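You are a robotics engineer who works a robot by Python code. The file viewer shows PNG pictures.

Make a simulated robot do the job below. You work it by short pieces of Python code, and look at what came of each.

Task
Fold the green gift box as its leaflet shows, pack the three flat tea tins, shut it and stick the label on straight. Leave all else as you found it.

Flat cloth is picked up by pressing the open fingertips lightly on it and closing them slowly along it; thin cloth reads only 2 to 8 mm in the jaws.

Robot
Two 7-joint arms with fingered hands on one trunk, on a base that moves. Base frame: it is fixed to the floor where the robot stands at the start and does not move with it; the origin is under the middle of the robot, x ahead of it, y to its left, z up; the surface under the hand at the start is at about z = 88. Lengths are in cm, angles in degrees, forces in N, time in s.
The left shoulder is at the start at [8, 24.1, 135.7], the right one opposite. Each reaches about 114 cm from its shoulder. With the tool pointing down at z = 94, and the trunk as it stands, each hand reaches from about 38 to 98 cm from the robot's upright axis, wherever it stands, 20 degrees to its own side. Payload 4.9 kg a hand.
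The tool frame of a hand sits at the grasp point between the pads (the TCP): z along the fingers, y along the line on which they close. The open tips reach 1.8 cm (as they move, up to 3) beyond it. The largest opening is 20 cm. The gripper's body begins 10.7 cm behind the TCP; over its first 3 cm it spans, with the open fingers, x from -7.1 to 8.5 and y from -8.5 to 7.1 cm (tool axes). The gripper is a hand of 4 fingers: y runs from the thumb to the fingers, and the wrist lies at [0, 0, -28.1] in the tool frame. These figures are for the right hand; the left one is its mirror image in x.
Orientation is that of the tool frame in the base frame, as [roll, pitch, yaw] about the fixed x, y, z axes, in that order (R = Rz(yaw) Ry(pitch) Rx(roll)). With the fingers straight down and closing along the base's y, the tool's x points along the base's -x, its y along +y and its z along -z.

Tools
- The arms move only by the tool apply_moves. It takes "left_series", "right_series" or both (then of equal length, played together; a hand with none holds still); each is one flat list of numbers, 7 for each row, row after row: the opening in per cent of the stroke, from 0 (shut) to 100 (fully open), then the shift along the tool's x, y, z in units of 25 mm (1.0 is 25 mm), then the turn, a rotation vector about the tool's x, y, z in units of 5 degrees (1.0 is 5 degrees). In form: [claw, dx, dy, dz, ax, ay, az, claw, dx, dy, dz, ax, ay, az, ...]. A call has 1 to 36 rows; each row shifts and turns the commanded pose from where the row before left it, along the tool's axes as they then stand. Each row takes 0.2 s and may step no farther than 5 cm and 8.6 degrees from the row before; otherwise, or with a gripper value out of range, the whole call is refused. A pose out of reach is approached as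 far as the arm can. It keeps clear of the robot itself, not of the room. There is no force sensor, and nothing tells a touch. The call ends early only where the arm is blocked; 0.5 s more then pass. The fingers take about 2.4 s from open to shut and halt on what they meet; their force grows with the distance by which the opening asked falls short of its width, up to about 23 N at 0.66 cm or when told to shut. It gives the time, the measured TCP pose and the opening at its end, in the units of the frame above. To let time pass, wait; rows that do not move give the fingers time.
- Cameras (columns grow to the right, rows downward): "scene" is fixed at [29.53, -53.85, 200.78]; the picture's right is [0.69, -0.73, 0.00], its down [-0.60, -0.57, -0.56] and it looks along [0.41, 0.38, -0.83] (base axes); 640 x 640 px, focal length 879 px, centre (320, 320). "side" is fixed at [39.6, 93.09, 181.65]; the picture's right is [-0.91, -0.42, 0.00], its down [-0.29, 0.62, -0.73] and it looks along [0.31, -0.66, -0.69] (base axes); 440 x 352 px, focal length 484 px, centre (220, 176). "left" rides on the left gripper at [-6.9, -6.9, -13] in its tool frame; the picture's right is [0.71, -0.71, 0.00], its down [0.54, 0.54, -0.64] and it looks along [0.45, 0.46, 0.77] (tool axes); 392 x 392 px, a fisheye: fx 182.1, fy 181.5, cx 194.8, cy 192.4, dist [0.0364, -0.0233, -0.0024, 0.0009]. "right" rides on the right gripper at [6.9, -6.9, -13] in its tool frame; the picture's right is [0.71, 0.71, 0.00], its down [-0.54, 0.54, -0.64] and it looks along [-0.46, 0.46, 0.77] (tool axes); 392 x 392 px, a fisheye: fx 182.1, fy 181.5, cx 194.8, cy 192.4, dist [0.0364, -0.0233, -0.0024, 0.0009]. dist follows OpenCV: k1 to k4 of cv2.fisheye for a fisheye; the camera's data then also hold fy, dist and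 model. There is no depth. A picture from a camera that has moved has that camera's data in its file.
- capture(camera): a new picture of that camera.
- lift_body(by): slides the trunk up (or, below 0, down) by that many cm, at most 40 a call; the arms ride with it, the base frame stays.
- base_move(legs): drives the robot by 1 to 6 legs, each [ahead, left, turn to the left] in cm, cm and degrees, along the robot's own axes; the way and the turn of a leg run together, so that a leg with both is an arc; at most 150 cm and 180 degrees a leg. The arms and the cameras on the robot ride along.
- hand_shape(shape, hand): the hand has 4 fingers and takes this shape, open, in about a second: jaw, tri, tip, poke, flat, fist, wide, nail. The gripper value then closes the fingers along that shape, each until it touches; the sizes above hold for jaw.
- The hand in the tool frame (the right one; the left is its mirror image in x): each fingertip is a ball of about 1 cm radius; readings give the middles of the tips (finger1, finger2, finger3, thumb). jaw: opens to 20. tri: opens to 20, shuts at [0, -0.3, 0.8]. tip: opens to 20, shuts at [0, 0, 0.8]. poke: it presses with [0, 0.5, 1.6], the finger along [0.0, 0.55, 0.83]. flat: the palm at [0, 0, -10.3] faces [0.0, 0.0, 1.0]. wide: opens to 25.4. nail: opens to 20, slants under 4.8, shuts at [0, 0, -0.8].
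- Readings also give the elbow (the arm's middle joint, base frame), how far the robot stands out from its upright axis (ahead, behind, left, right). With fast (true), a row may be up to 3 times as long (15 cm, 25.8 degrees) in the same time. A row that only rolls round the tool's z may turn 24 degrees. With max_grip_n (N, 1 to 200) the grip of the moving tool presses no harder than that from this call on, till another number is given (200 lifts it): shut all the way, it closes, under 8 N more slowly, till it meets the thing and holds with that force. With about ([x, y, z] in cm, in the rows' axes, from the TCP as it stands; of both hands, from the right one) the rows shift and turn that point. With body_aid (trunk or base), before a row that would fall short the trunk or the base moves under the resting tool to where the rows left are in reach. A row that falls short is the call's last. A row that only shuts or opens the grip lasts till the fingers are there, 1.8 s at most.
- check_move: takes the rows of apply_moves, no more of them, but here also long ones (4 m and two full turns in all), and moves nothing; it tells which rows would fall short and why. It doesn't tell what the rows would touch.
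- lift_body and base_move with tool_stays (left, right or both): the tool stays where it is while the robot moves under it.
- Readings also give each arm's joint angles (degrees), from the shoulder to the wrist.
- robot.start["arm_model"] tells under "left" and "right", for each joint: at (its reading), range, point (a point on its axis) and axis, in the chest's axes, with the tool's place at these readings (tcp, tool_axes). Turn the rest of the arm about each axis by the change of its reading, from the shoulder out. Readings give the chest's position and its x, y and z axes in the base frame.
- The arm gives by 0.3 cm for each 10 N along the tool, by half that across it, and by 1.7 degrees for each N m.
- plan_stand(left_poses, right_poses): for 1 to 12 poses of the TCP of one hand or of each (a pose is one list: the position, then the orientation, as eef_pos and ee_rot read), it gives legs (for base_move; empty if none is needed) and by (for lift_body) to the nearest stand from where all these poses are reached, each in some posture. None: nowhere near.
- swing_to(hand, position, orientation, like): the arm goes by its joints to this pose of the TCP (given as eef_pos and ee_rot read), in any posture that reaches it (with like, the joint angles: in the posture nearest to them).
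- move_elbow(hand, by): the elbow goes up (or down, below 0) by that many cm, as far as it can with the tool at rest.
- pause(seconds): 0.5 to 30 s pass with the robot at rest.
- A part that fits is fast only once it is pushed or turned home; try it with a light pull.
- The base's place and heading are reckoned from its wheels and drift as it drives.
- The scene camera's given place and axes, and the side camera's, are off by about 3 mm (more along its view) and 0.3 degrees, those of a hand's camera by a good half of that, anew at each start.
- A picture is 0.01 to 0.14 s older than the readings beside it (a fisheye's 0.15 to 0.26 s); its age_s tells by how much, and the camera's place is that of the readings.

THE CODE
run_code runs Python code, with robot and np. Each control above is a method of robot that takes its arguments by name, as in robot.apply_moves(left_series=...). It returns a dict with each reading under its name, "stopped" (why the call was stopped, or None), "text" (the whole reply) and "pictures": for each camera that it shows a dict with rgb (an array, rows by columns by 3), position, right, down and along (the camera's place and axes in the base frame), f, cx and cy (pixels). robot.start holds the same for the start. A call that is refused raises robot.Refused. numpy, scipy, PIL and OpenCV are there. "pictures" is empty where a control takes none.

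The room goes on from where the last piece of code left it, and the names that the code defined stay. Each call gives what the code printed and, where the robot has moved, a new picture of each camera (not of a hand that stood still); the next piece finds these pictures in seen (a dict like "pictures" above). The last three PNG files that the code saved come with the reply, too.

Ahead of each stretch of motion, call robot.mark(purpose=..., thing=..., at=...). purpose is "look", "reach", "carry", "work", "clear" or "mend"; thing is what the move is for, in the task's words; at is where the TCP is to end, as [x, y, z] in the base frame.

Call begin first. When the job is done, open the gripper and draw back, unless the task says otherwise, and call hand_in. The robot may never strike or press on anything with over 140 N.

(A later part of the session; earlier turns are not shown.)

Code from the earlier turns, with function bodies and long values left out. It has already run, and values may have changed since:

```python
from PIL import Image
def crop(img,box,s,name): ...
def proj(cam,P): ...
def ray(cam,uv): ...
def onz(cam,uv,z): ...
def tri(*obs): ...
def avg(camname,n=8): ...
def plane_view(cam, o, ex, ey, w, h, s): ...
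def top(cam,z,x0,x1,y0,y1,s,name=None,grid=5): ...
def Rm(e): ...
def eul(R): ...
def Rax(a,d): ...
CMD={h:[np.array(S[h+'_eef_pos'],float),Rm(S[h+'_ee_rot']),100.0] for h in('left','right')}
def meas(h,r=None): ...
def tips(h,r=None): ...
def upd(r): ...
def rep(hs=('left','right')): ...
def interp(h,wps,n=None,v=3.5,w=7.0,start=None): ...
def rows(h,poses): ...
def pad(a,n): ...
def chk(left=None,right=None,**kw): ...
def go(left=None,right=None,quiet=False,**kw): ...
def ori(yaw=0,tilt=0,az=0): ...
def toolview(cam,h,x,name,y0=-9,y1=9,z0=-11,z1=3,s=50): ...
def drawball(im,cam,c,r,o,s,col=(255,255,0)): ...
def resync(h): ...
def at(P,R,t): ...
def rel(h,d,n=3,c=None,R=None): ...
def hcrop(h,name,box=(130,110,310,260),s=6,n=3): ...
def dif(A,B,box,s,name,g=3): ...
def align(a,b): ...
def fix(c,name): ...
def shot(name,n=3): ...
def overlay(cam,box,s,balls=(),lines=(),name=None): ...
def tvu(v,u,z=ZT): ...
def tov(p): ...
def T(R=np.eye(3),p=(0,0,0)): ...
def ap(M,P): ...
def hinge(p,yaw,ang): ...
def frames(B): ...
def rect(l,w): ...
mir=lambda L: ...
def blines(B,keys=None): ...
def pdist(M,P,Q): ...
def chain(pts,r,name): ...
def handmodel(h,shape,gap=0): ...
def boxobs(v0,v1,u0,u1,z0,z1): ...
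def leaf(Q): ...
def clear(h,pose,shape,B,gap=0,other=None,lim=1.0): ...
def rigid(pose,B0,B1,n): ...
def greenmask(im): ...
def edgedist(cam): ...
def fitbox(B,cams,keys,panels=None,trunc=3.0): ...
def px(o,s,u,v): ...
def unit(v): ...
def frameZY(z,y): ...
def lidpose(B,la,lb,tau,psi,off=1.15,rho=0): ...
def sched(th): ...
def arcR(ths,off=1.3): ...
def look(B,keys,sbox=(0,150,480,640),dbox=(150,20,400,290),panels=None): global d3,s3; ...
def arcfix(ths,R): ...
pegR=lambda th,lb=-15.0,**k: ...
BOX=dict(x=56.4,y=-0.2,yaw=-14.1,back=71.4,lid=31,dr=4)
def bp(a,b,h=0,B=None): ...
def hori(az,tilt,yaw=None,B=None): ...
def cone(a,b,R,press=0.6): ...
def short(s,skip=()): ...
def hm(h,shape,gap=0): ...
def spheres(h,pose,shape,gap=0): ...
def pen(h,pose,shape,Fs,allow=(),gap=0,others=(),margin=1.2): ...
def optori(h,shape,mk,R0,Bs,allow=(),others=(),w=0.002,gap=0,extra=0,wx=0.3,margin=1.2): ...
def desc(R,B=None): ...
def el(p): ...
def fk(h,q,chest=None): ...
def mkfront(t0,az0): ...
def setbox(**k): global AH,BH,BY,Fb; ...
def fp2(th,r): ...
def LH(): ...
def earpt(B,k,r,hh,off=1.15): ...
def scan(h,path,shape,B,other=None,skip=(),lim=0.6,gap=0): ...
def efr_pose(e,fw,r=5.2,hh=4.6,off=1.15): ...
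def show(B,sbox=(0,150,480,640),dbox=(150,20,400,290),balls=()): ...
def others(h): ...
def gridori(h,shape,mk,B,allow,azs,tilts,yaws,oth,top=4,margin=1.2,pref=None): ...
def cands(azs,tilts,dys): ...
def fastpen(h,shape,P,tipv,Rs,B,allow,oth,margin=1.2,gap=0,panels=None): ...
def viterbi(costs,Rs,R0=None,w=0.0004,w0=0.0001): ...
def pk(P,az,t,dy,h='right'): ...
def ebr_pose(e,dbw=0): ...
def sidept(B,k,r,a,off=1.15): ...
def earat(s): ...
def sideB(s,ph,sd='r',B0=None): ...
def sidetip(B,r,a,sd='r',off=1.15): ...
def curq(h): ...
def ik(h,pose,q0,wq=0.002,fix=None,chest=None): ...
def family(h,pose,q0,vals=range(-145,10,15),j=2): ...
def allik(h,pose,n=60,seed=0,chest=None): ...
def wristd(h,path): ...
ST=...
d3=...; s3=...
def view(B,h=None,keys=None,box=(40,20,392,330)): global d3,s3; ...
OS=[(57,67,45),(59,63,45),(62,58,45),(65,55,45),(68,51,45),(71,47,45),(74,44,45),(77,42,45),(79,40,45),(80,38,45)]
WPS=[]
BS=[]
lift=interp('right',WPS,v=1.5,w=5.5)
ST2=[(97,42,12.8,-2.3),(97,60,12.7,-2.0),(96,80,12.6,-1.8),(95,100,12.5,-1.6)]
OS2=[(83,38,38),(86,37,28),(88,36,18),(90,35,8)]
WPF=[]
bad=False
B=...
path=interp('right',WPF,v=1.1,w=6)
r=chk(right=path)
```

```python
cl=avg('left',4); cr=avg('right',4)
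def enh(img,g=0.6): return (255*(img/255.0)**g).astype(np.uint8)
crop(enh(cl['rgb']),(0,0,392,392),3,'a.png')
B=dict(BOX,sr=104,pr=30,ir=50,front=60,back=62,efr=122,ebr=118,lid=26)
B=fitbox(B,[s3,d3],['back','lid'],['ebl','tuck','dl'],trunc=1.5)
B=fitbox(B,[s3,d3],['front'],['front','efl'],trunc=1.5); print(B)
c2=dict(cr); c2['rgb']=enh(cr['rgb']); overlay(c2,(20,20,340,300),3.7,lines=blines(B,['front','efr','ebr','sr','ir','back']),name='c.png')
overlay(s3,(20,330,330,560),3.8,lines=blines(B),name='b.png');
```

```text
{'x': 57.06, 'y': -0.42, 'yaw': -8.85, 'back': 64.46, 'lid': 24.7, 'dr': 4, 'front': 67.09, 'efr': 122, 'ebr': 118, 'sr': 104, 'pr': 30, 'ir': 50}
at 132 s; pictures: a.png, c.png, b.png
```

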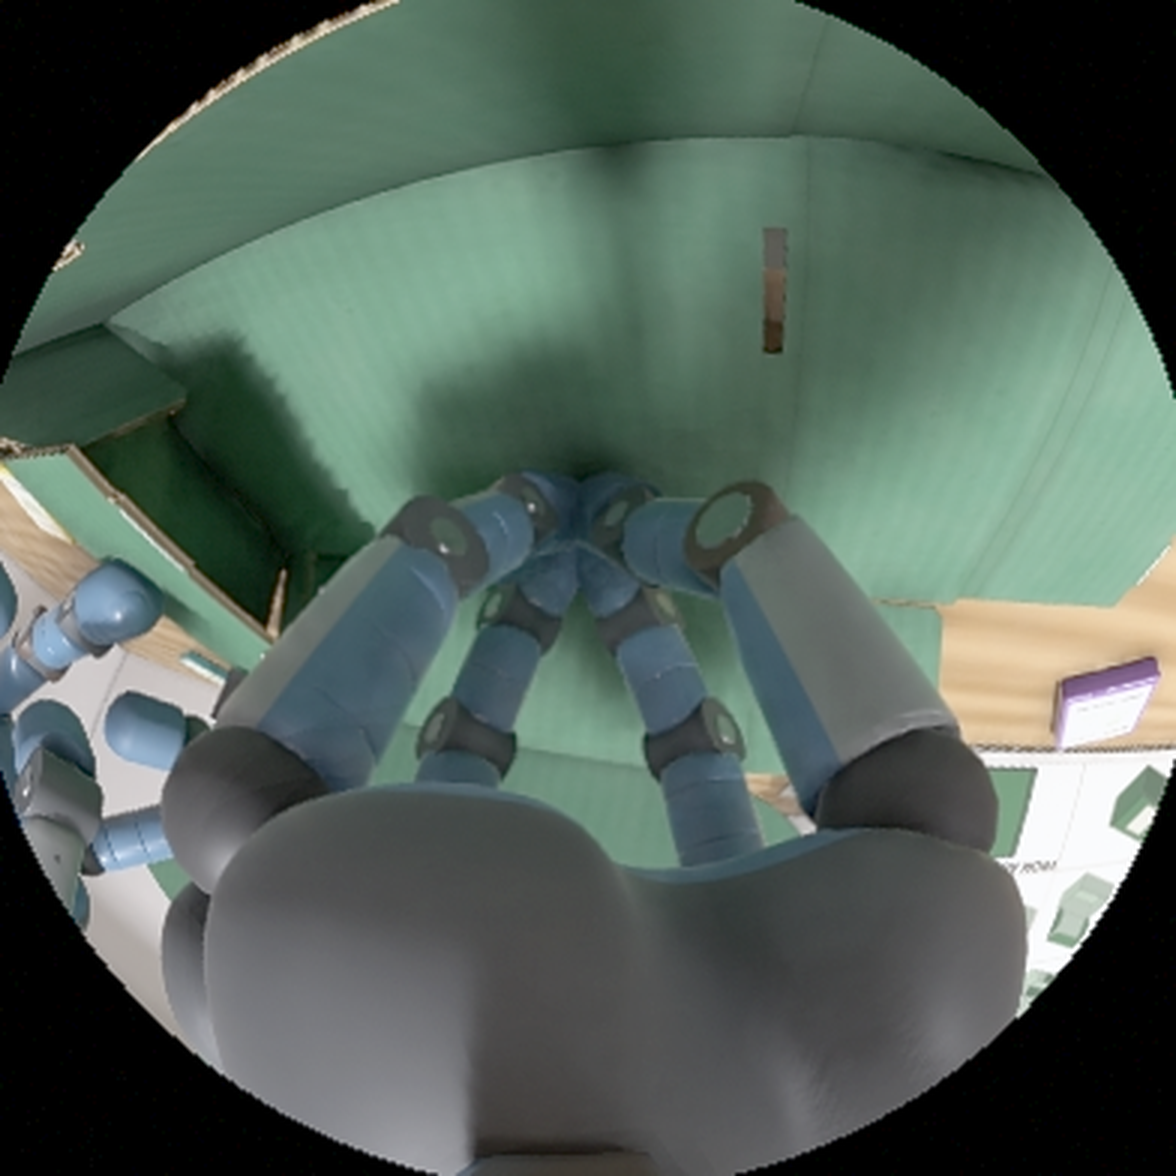

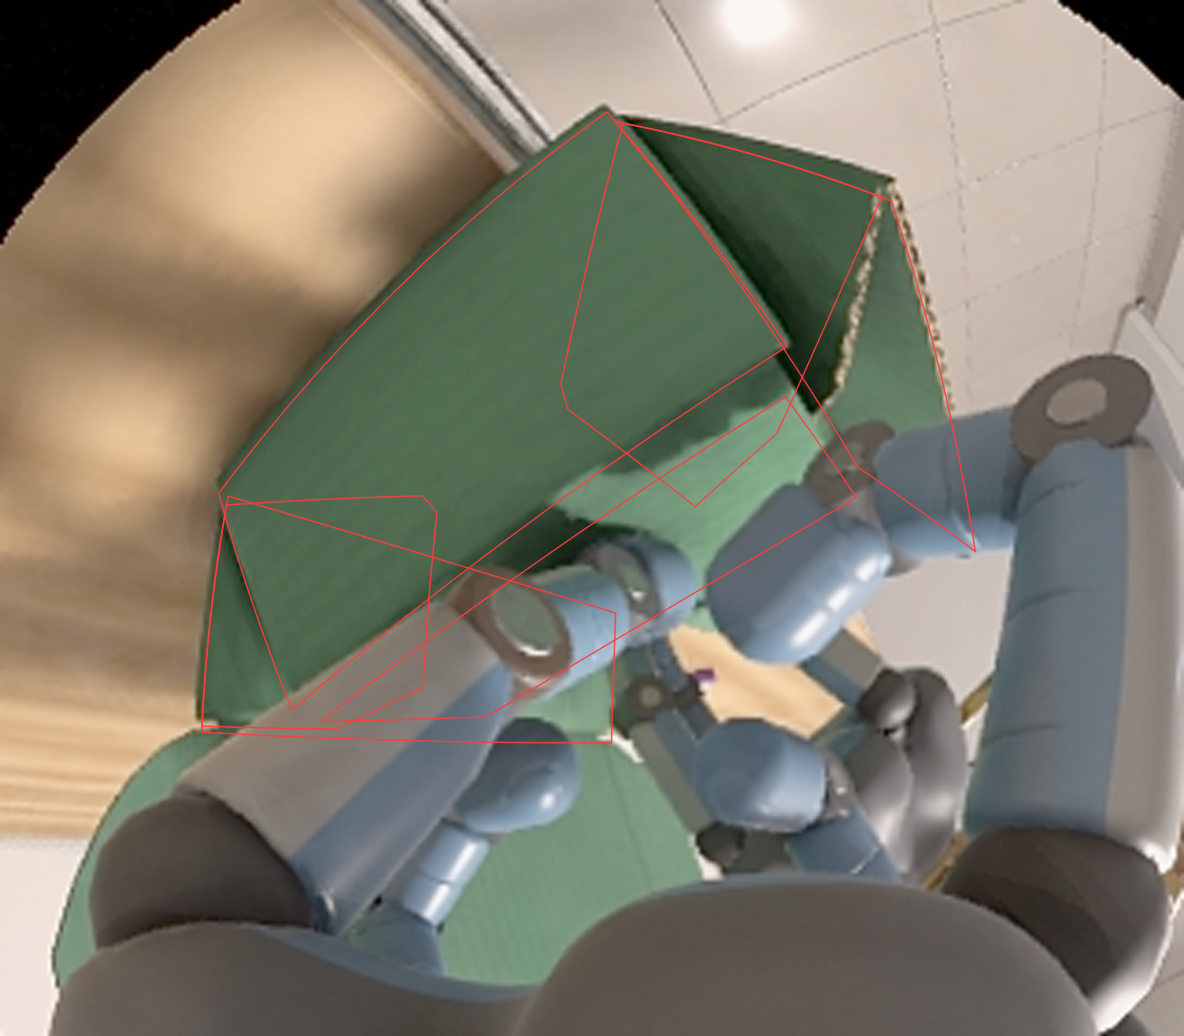

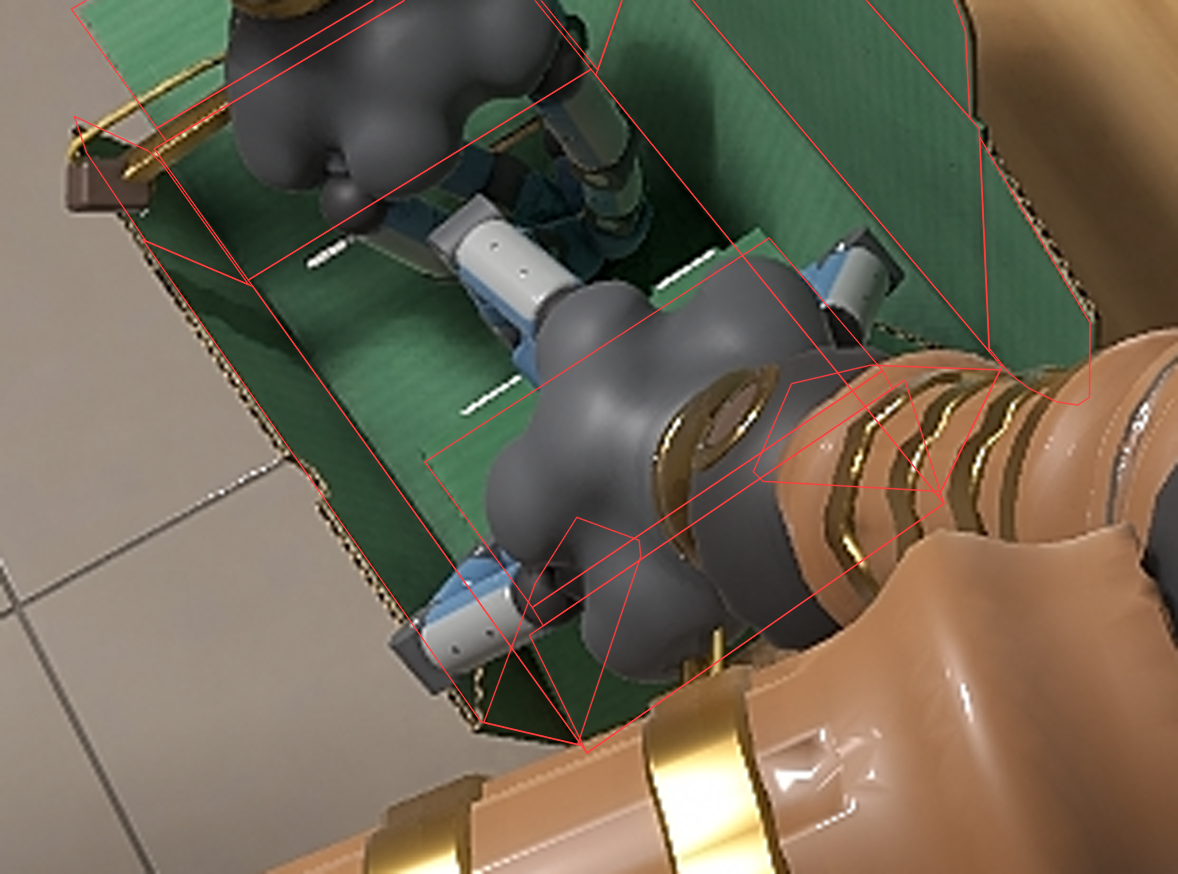

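```python
robot.mark(purpose='work',thing='right inner side panel of the gift box',at=list(CMD['right'][0]))
upd(robot.pause(seconds=20)); rep(['right'])
s4=shot('scene'); cl2=avg('left',4)
dif(cl['rgb'],cl2['rgb'],(0,0,392,392),3,'a.png') if False else None
d=np.abs(cl['rgb'].astype(float)-cl2['rgb']).mean(2); Image.fromarray(np.clip(d*6,0,255).astype(np.uint8)).resize((784,784)).save('a.png')
d=np.abs(s3['rgb'].astype(float)-s4['rgb']).mean(2); Image.fromarray(np.clip(d*6,0,255).astype(np.uint8)).save('b.png')
```

```text
t 152.5 stopped None
right poke p [54.33 -6.51 96.62] err [-0.15  0.26  0.28] rerr [0.37 0.16 0.21] gap 0.02 q [30.9, 105.3, -146.0, 118.8, 149.6, 4.2, -77.8] elb [47.12, -44.43, 154.31]
   tips tool [[3.42, 0.01, -3.84], [0.03, 3.42, -3.87], [-3.44, 0.0, -3.8], [0.04, -0.02, 0.87]]
   tips base [[50.6, -8.57, 99.5], [53.93, -5.92, 101.74], [57.44, -8.81, 99.98], [54.36, -6.03, 95.9]]
at 152 s; pictures: scene, side, a.png, b.png
```

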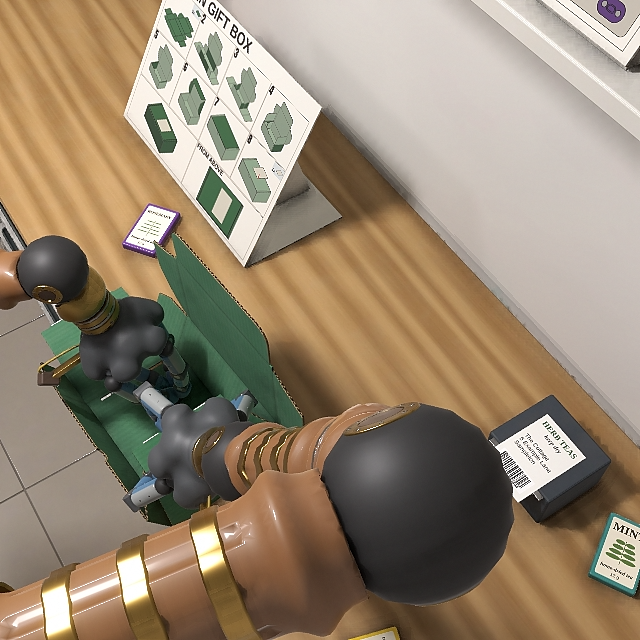

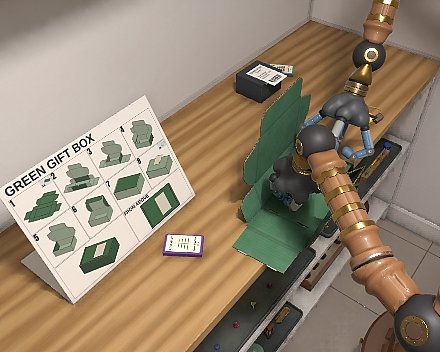

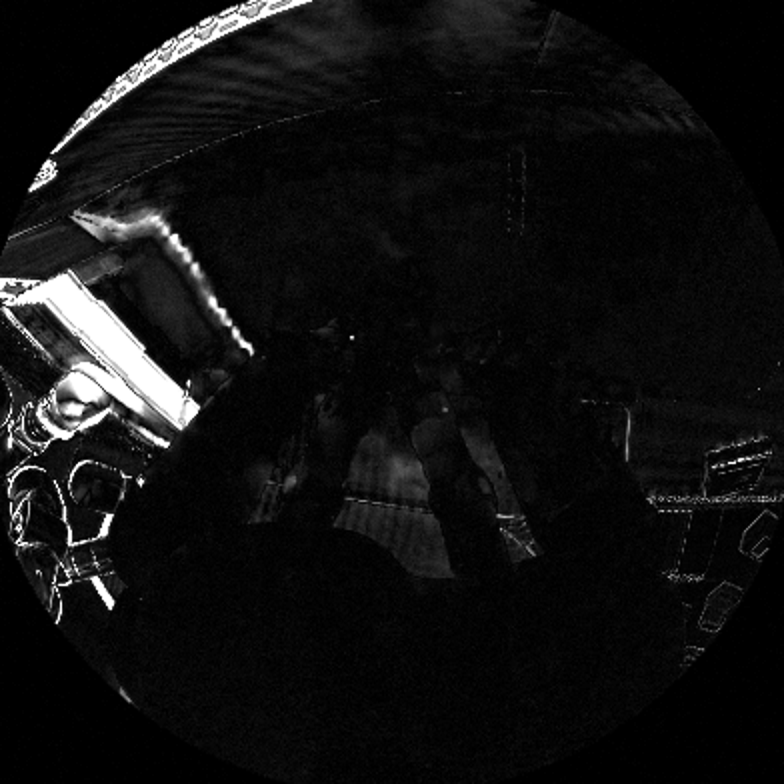

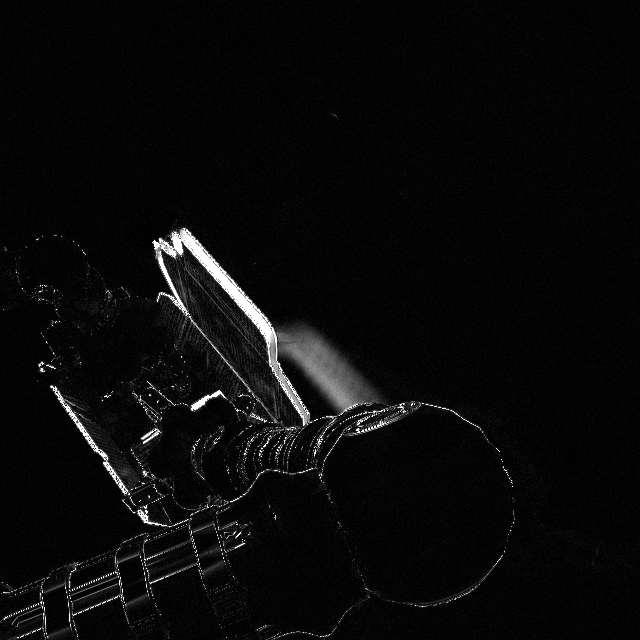

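```python
s3=s4; d3=shot('side'); cr=avg('right',4); cl=cl2
B=dict(BOX,sr=104,pr=35,ir=55,front=60,back=68,efr=135,ebr=118,lid=25)
B=fitbox(B,[s3,d3],['back','lid'],['ebl','tuck','dl'],trunc=1.5); print(B)
c2=dict(cr); c2['rgb']=enh(cr['rgb']); overlay(c2,(20,20,340,300),3.7,lines=blines(B,['front','efr','ebr','sr','ir','back']),name='c.png')
overlay(s3,(20,330,330,560),3.8,lines=blines(B),name='b.png')
c2=dict(cl); c2['rgb']=enh(cl['rgb'],0.5); overlay(c2,(0,60,160,260),6,lines=blines(B,['front','efr','ebr','sr','ir','back']),name='a.png');
```

```text
{'x': 57.06, 'y': -0.42, 'yaw': -8.85, 'back': 68.53, 'lid': 22.81, 'dr': 4, 'front': 60, 'efr': 135, 'ebr': 118, 'sr': 104, 'pr': 35, 'ir': 55}
at 152 s; pictures: c.png, b.png, a.png
```

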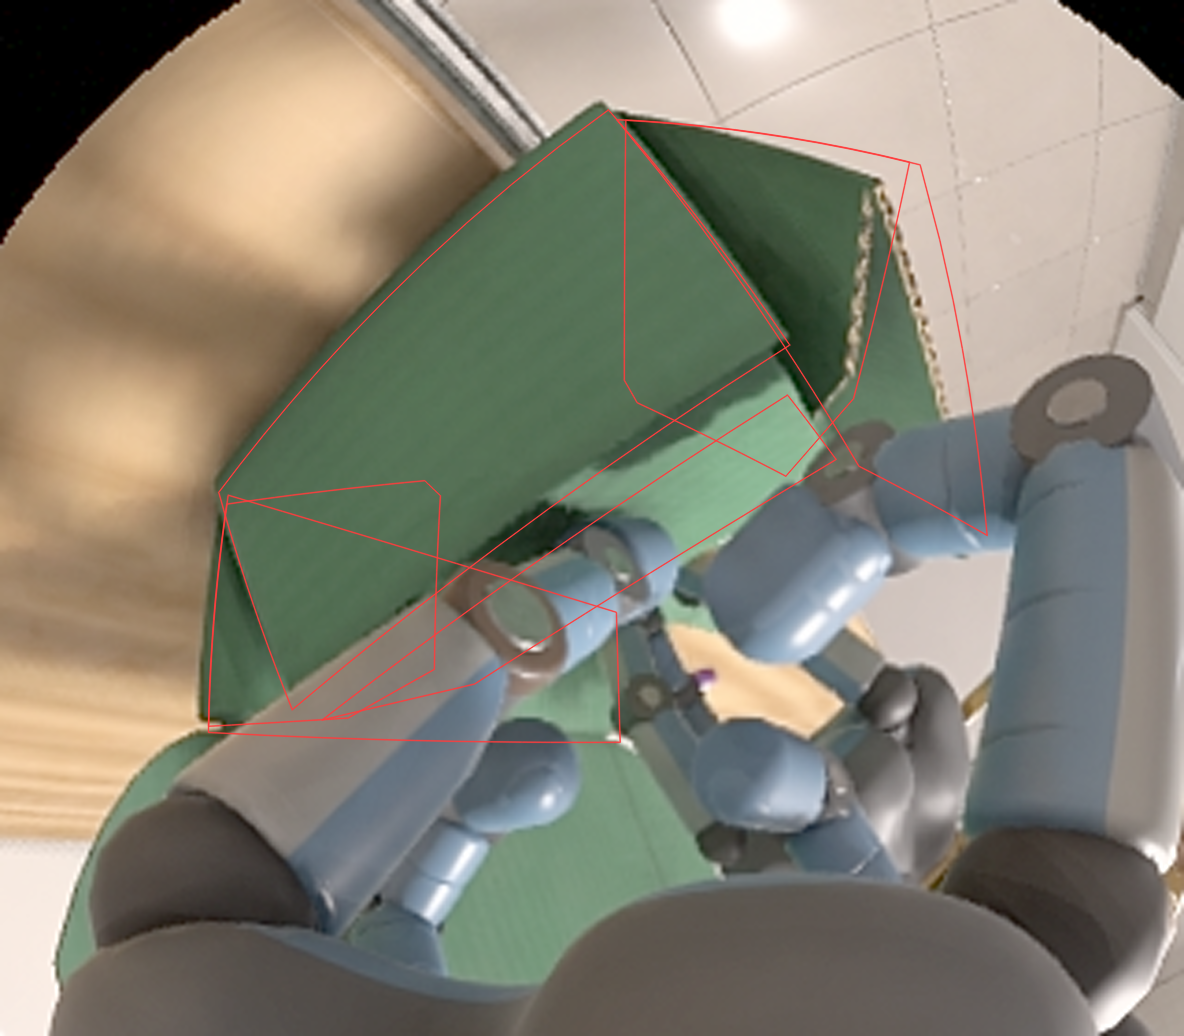

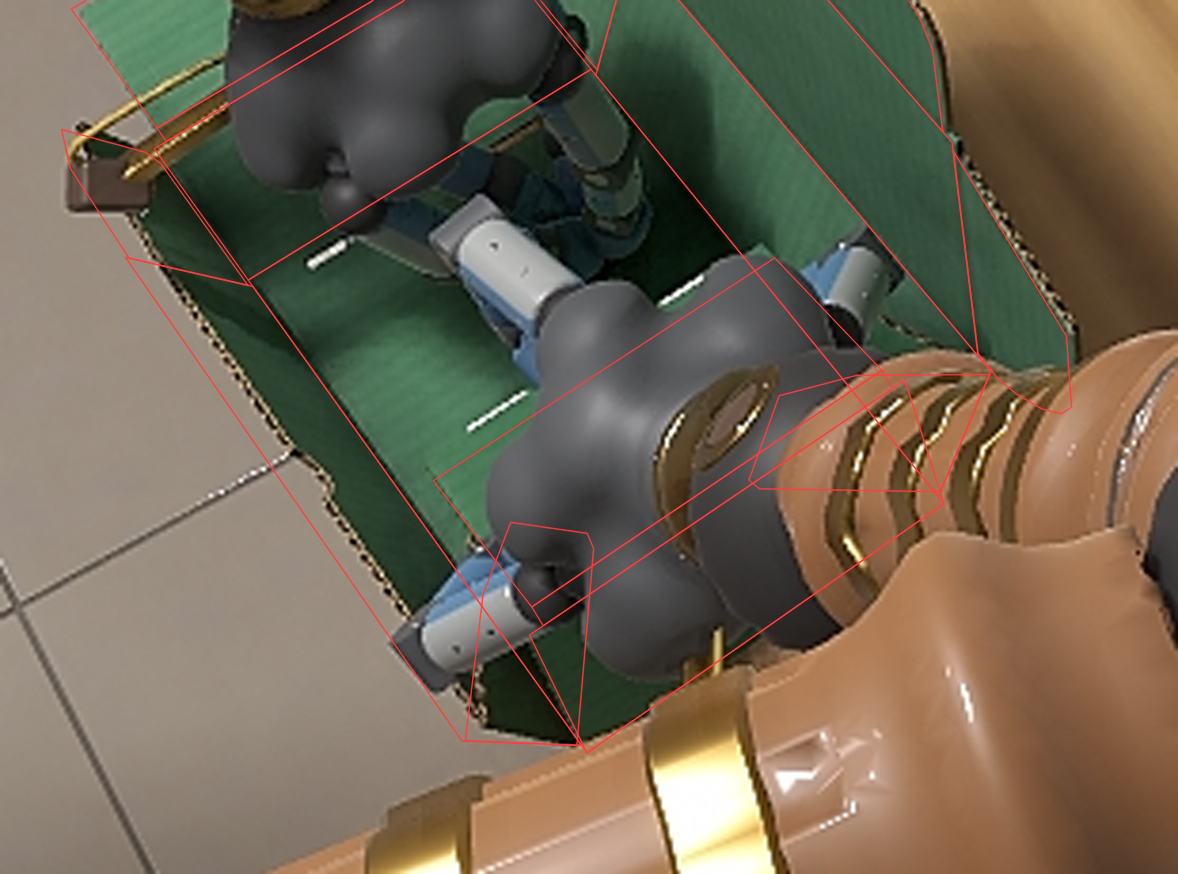

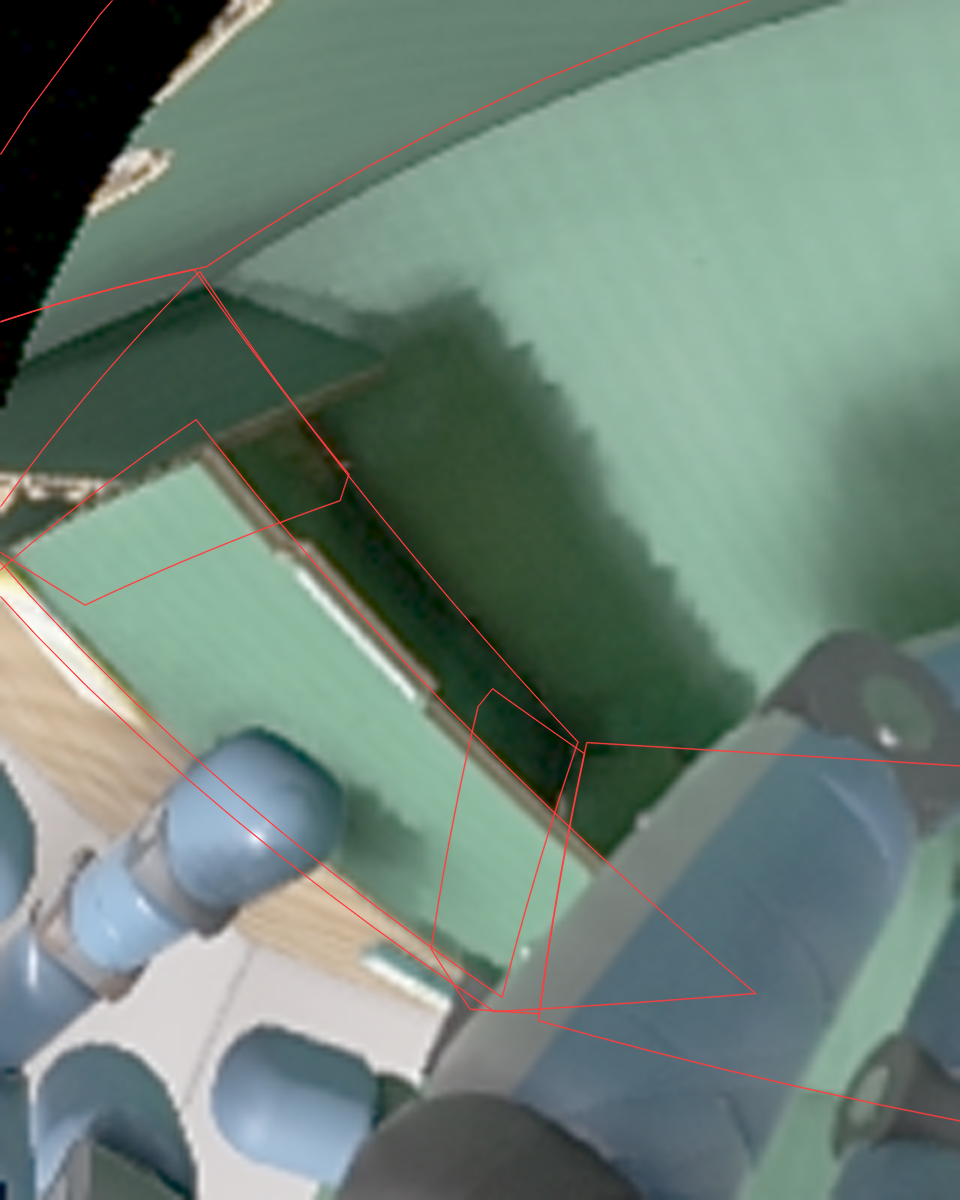

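```python
resync('right')
setbox(front=69.5,back=68.5,lid=23)
rl=[]
for (s,ph,r_,a),o in zip([(100,70,12.7,-1.7),(90,62,12.9,-1.9),(76,52,13.2,-2.1),(60,44,13.4,-2.4),(46,34,13.6,-2.7)],[(90,35,5),(90,35,0),(90,36,-8),(90,38,-16),(90,40,-24)]):
    B=sideB(s,ph); W=pk(sidetip(B,r_,a),*o); rl.append(W); print(s,W[0].round(1),clear('right',W,'poke',B,other=LH(),lim=0.9))
path=interp('right',rl,v=2.0)
Rj=hori(90,30,45); Pj=[bp(-4.5,-27,22),Rj,100]
Br=sideB(58,48)
print('open jaw:',clear('right',Pj,'jaw',Br,gap=20,other=LH(),lim=2))
r=chk(right=path)
last=None
for q,e in allik('right',Pj,50):
    if last is None or np.abs(q-last).max()>15: print(q.round(0),e.round(0)); last=q
```

```text
100 [54.4 -6.4 98.3] th_tip/ir:0.0
90 [53.9 -8.4 99.8] th_tip/ir:0.0
76 [ 53.1 -11.8 101.2] th_tip/ir:-0.0
60 [ 52.2 -16.  101.1] th_tip/ir:-0.0
46 [ 51.2 -19.8  99.7] th_tip/ir:-0.0
open jaw: 
every row is in reach
right fingertips at the last pose, as now bent (base frame): [[48.0, -20.9, 103.2], [52.6, -20.4, 104.4], [53.9, -24.0, 101.4], [51.3, -19.5, 98.8]]
[ -93.  -42.   98.  131.   77. -104.    2.] [ 13. -54. 113.]
[ 88.  51. -87. 131.  81. -94.   4.] [ 13. -59. 118.]
[-92. -66.  85. 131.  87. -78.   6.] [ 13. -65. 127.]
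[ 88.  67. -96. 131.  87. -78.   6.] [ 13. -65. 128.]
[ -39.   82.  104.  131.  -72. -115. -129.] [ 45.   1. 139.]
[-35.  96. 111. 131. 101. 100.  47.] [ 47.  -1. 149.]
[ -31.  104.  117.  131.  -83.  -91. -134.] [ 47.  -4. 155.]
[  76.  106. -119.  131.  109.  -34.   -2.] [ 22. -65. 157.]
[ -27.  110.  122.  131.  -86.  -83. -135.] [ 47.  -7. 160.]
[-22. 117. 129. 131.  91.  74.  45.] [ 47. -11. 164.]
[  66.  120. -132.  131.  -45.   19.  157.] [ 27. -59. 166.]
[-19. 121. 133. 131.  89.  69.  44.] [ 47. -14. 166.]
[  63.  122. -135.  131.  -36.   17.  149.] [ 28. -58. 167.]
[-15. 124. 138. 131.  87.  64.  45.] [ 46. -17. 169.]
[ -15.  124.  138.  131.  -93.  -64. -135.] [ 46. -17. 169.]
at 152 s; pictures: scene, side
```

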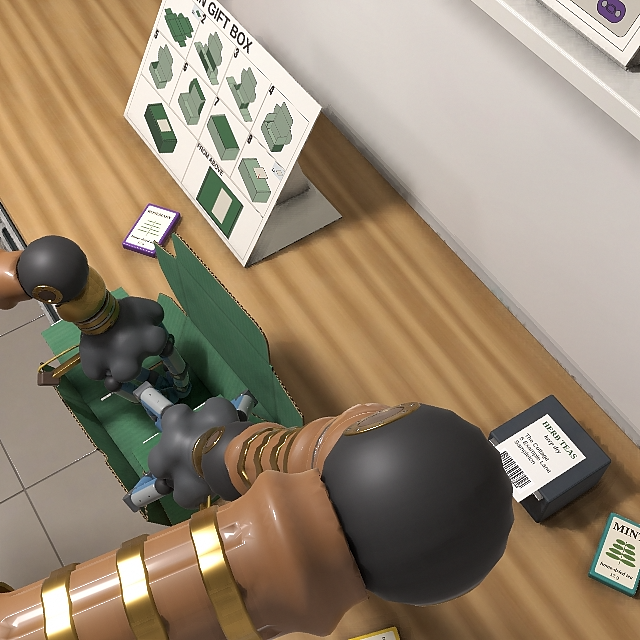

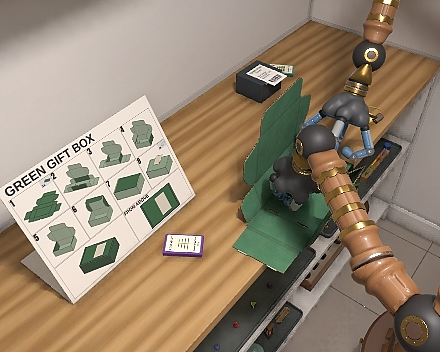

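```python
Pj=[bp(-3,-27.5,17),hori(90,34,45),100]
for Br in (sideB(58,48),sideB(50,25),sideB(70,70)): print('open jaw:',clear('right',Pj,'jaw',Br,gap=20,other=LH(),lim=2),'|',clear('right',Pj,'poke',Br,other=LH(),lim=2))
rl2=rl[:4]+[pk(sidetip(sideB(47,36),13.8,-2.6),90,38,-27),Pj]
path=interp('right',rl2,v=2.2)
r=chk(right=path); print(len(path))
if 'every row' in r['text']:
    robot.mark(purpose='clear',thing='right side wall of the gift box',at=list(path[-1][0]))
    go(right=path); view(dict(sideB(58,48),efr=75,ebr=75),'right',['front','efr','ebr','sr','ir','back'])
```

```text
open jaw:  | 
open jaw:  | 
open jaw:  | 
every row is in reach
right fingertips at the last pose, as now bent (base frame): [[47.4, -27.1, 109.2], [52.2, -27.9, 109.3], [51.6, -31.9, 106.6], [49.9, -26.9, 104.1]]
15
t 155.9 stopped None
right poke p [ 49.83 -27.39 104.84] err [-0.03 -0.26 -0.16] rerr [-0.22 -0.19 -0.39] gap 0.02 q [69.7, 108.4, -131.1, 126.0, 125.6, -21.4, -21.3] elb [26.37, -63.62, 157.15]
   tips tool [[3.42, 0.01, -3.84], [0.03, 3.42, -3.87], [-3.44, 0.0, -3.8], [0.04, -0.02, 0.87]]
   tips base [[47.41, -27.12, 109.37], [52.16, -27.9, 109.42], [51.56, -31.86, 106.65], [49.87, -26.89, 104.12]]
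at 156 s; pictures: scene, right, side, a.png, b.png, c.png
```

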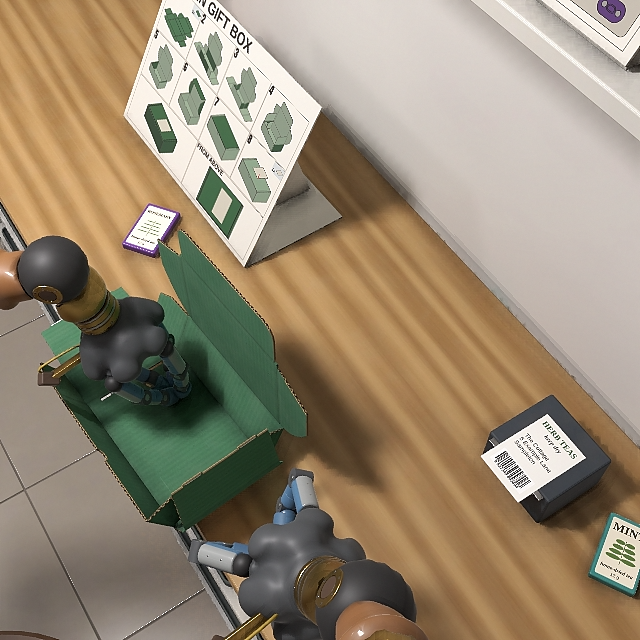

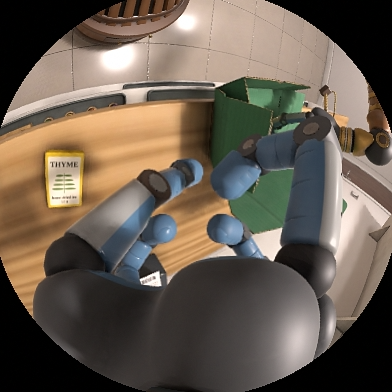

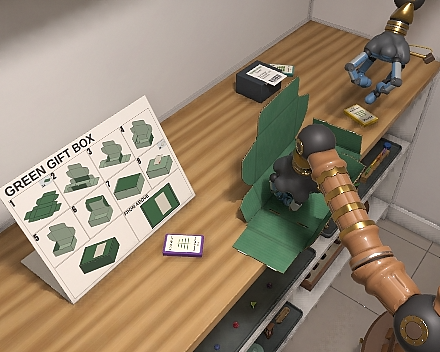

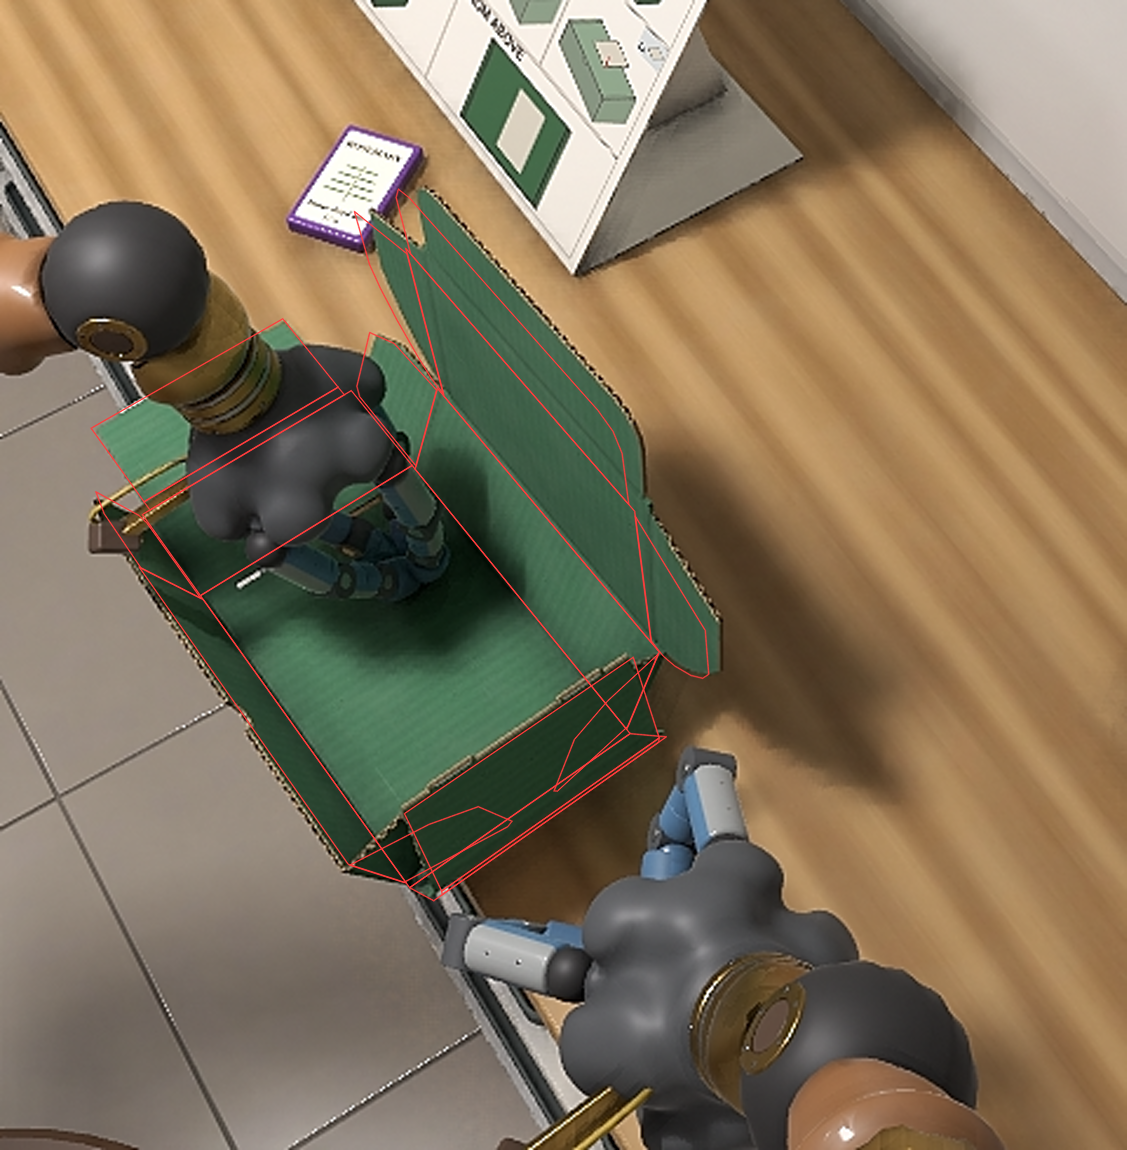

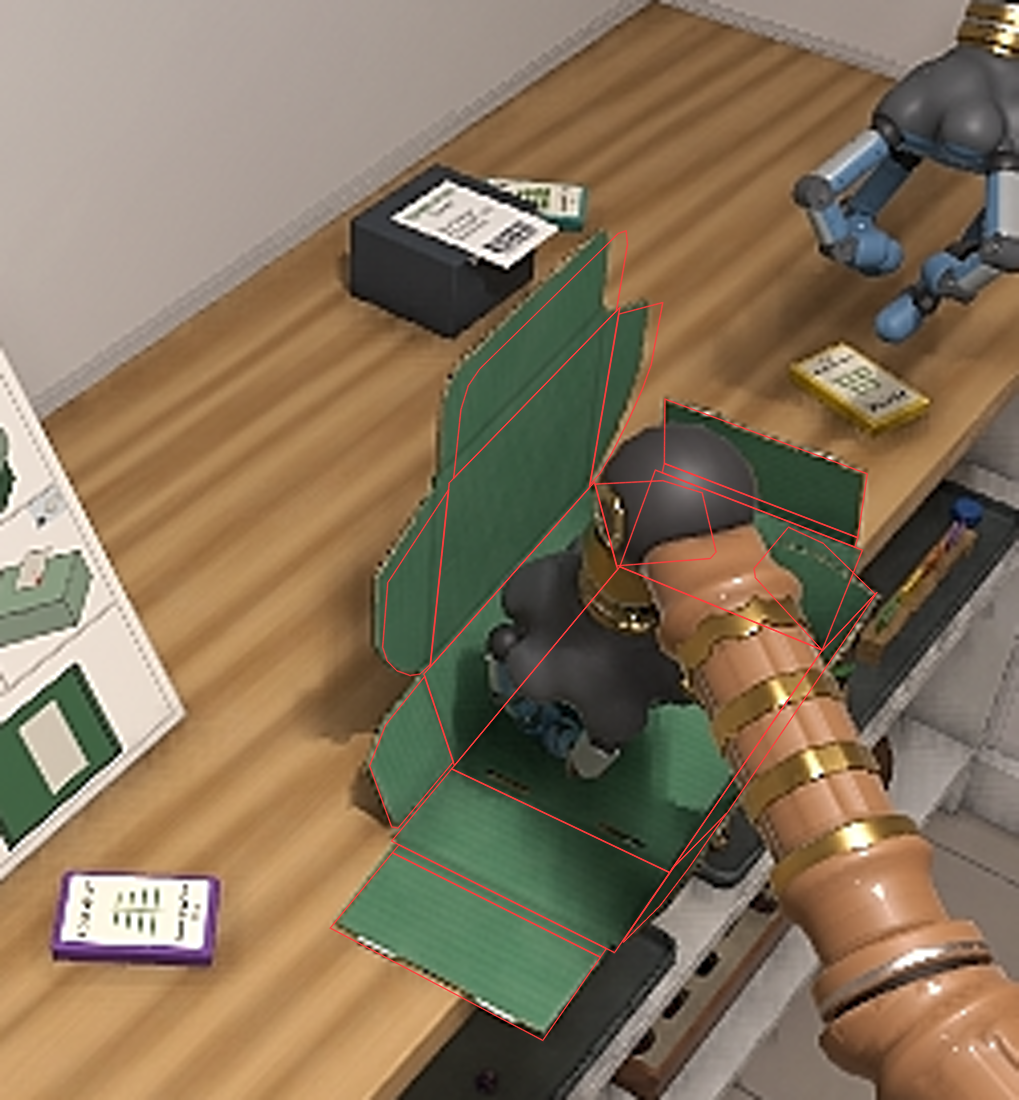

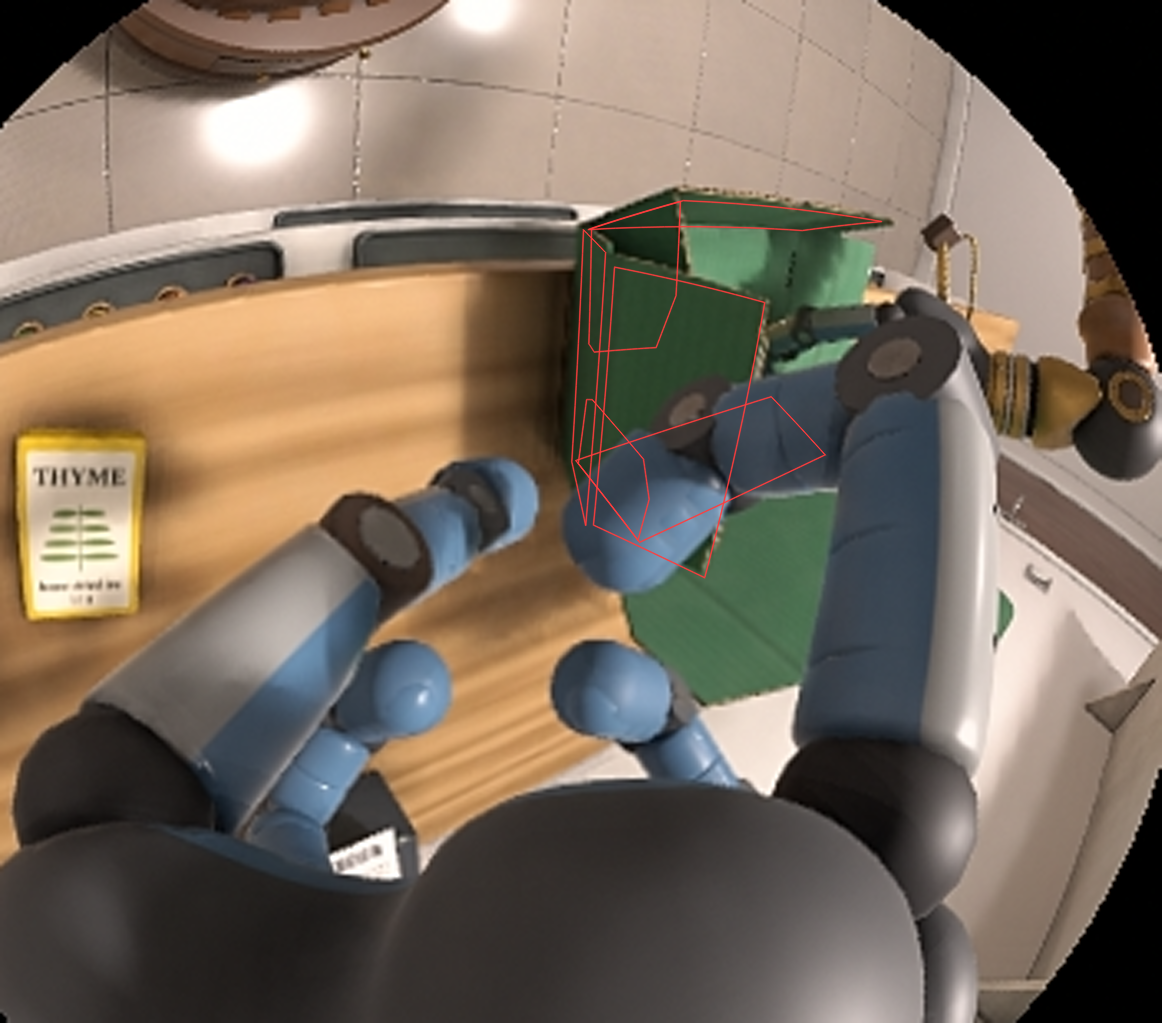

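```python
s3=shot('scene',6); d3=shot('side',8); cr=avg('right',6); cl=avg('left',6)
B=dict(sideB(58,48),efr=88,ebr=78,front=68)
B=fitbox(B,[s3,d3],['back','lid'],['ebl','tuck','dl','dr'],trunc=1.5); print(B)
def ov(cam,box,s,B,keys,name,g=0.6,balls=()):
    c2=dict(cam); c2['rgb']=enh(cam['rgb'],g); return overlay(c2,box,s,lines=blines(B,keys) if keys else (),name=name,balls=balls)
a=ov(d3,(290,110,380,200),6,B,['efr','front'],None); b=ov(d3,(290,110,380,200),6,B,None,None)
Image.fromarray(np.hstack([a,b])).save('b.png')
a=ov(cl,(0,60,160,260),4,B,['efr','ebr','front','sr'],None,0.5); b=ov(cl,(0,60,160,260),4,B,None,None,0.5)
Image.fromarray(np.hstack([a,b])).save('a.png')
a=ov(s3,(130,420,300,540),7,B,['efr','ebr','front'],'c.png',0.6)
```

```text
{'x': 57.06, 'y': -0.42, 'yaw': -8.85, 'back': 64.59, 'lid': 25.39, 'dr': 4, 'front': 68, 'efr': 88, 'ebr': 78, 'sr': 58, 'pr': 24.0, 'ir': 24.0}
at 156 s; pictures: b.png, a.png, c.png
```

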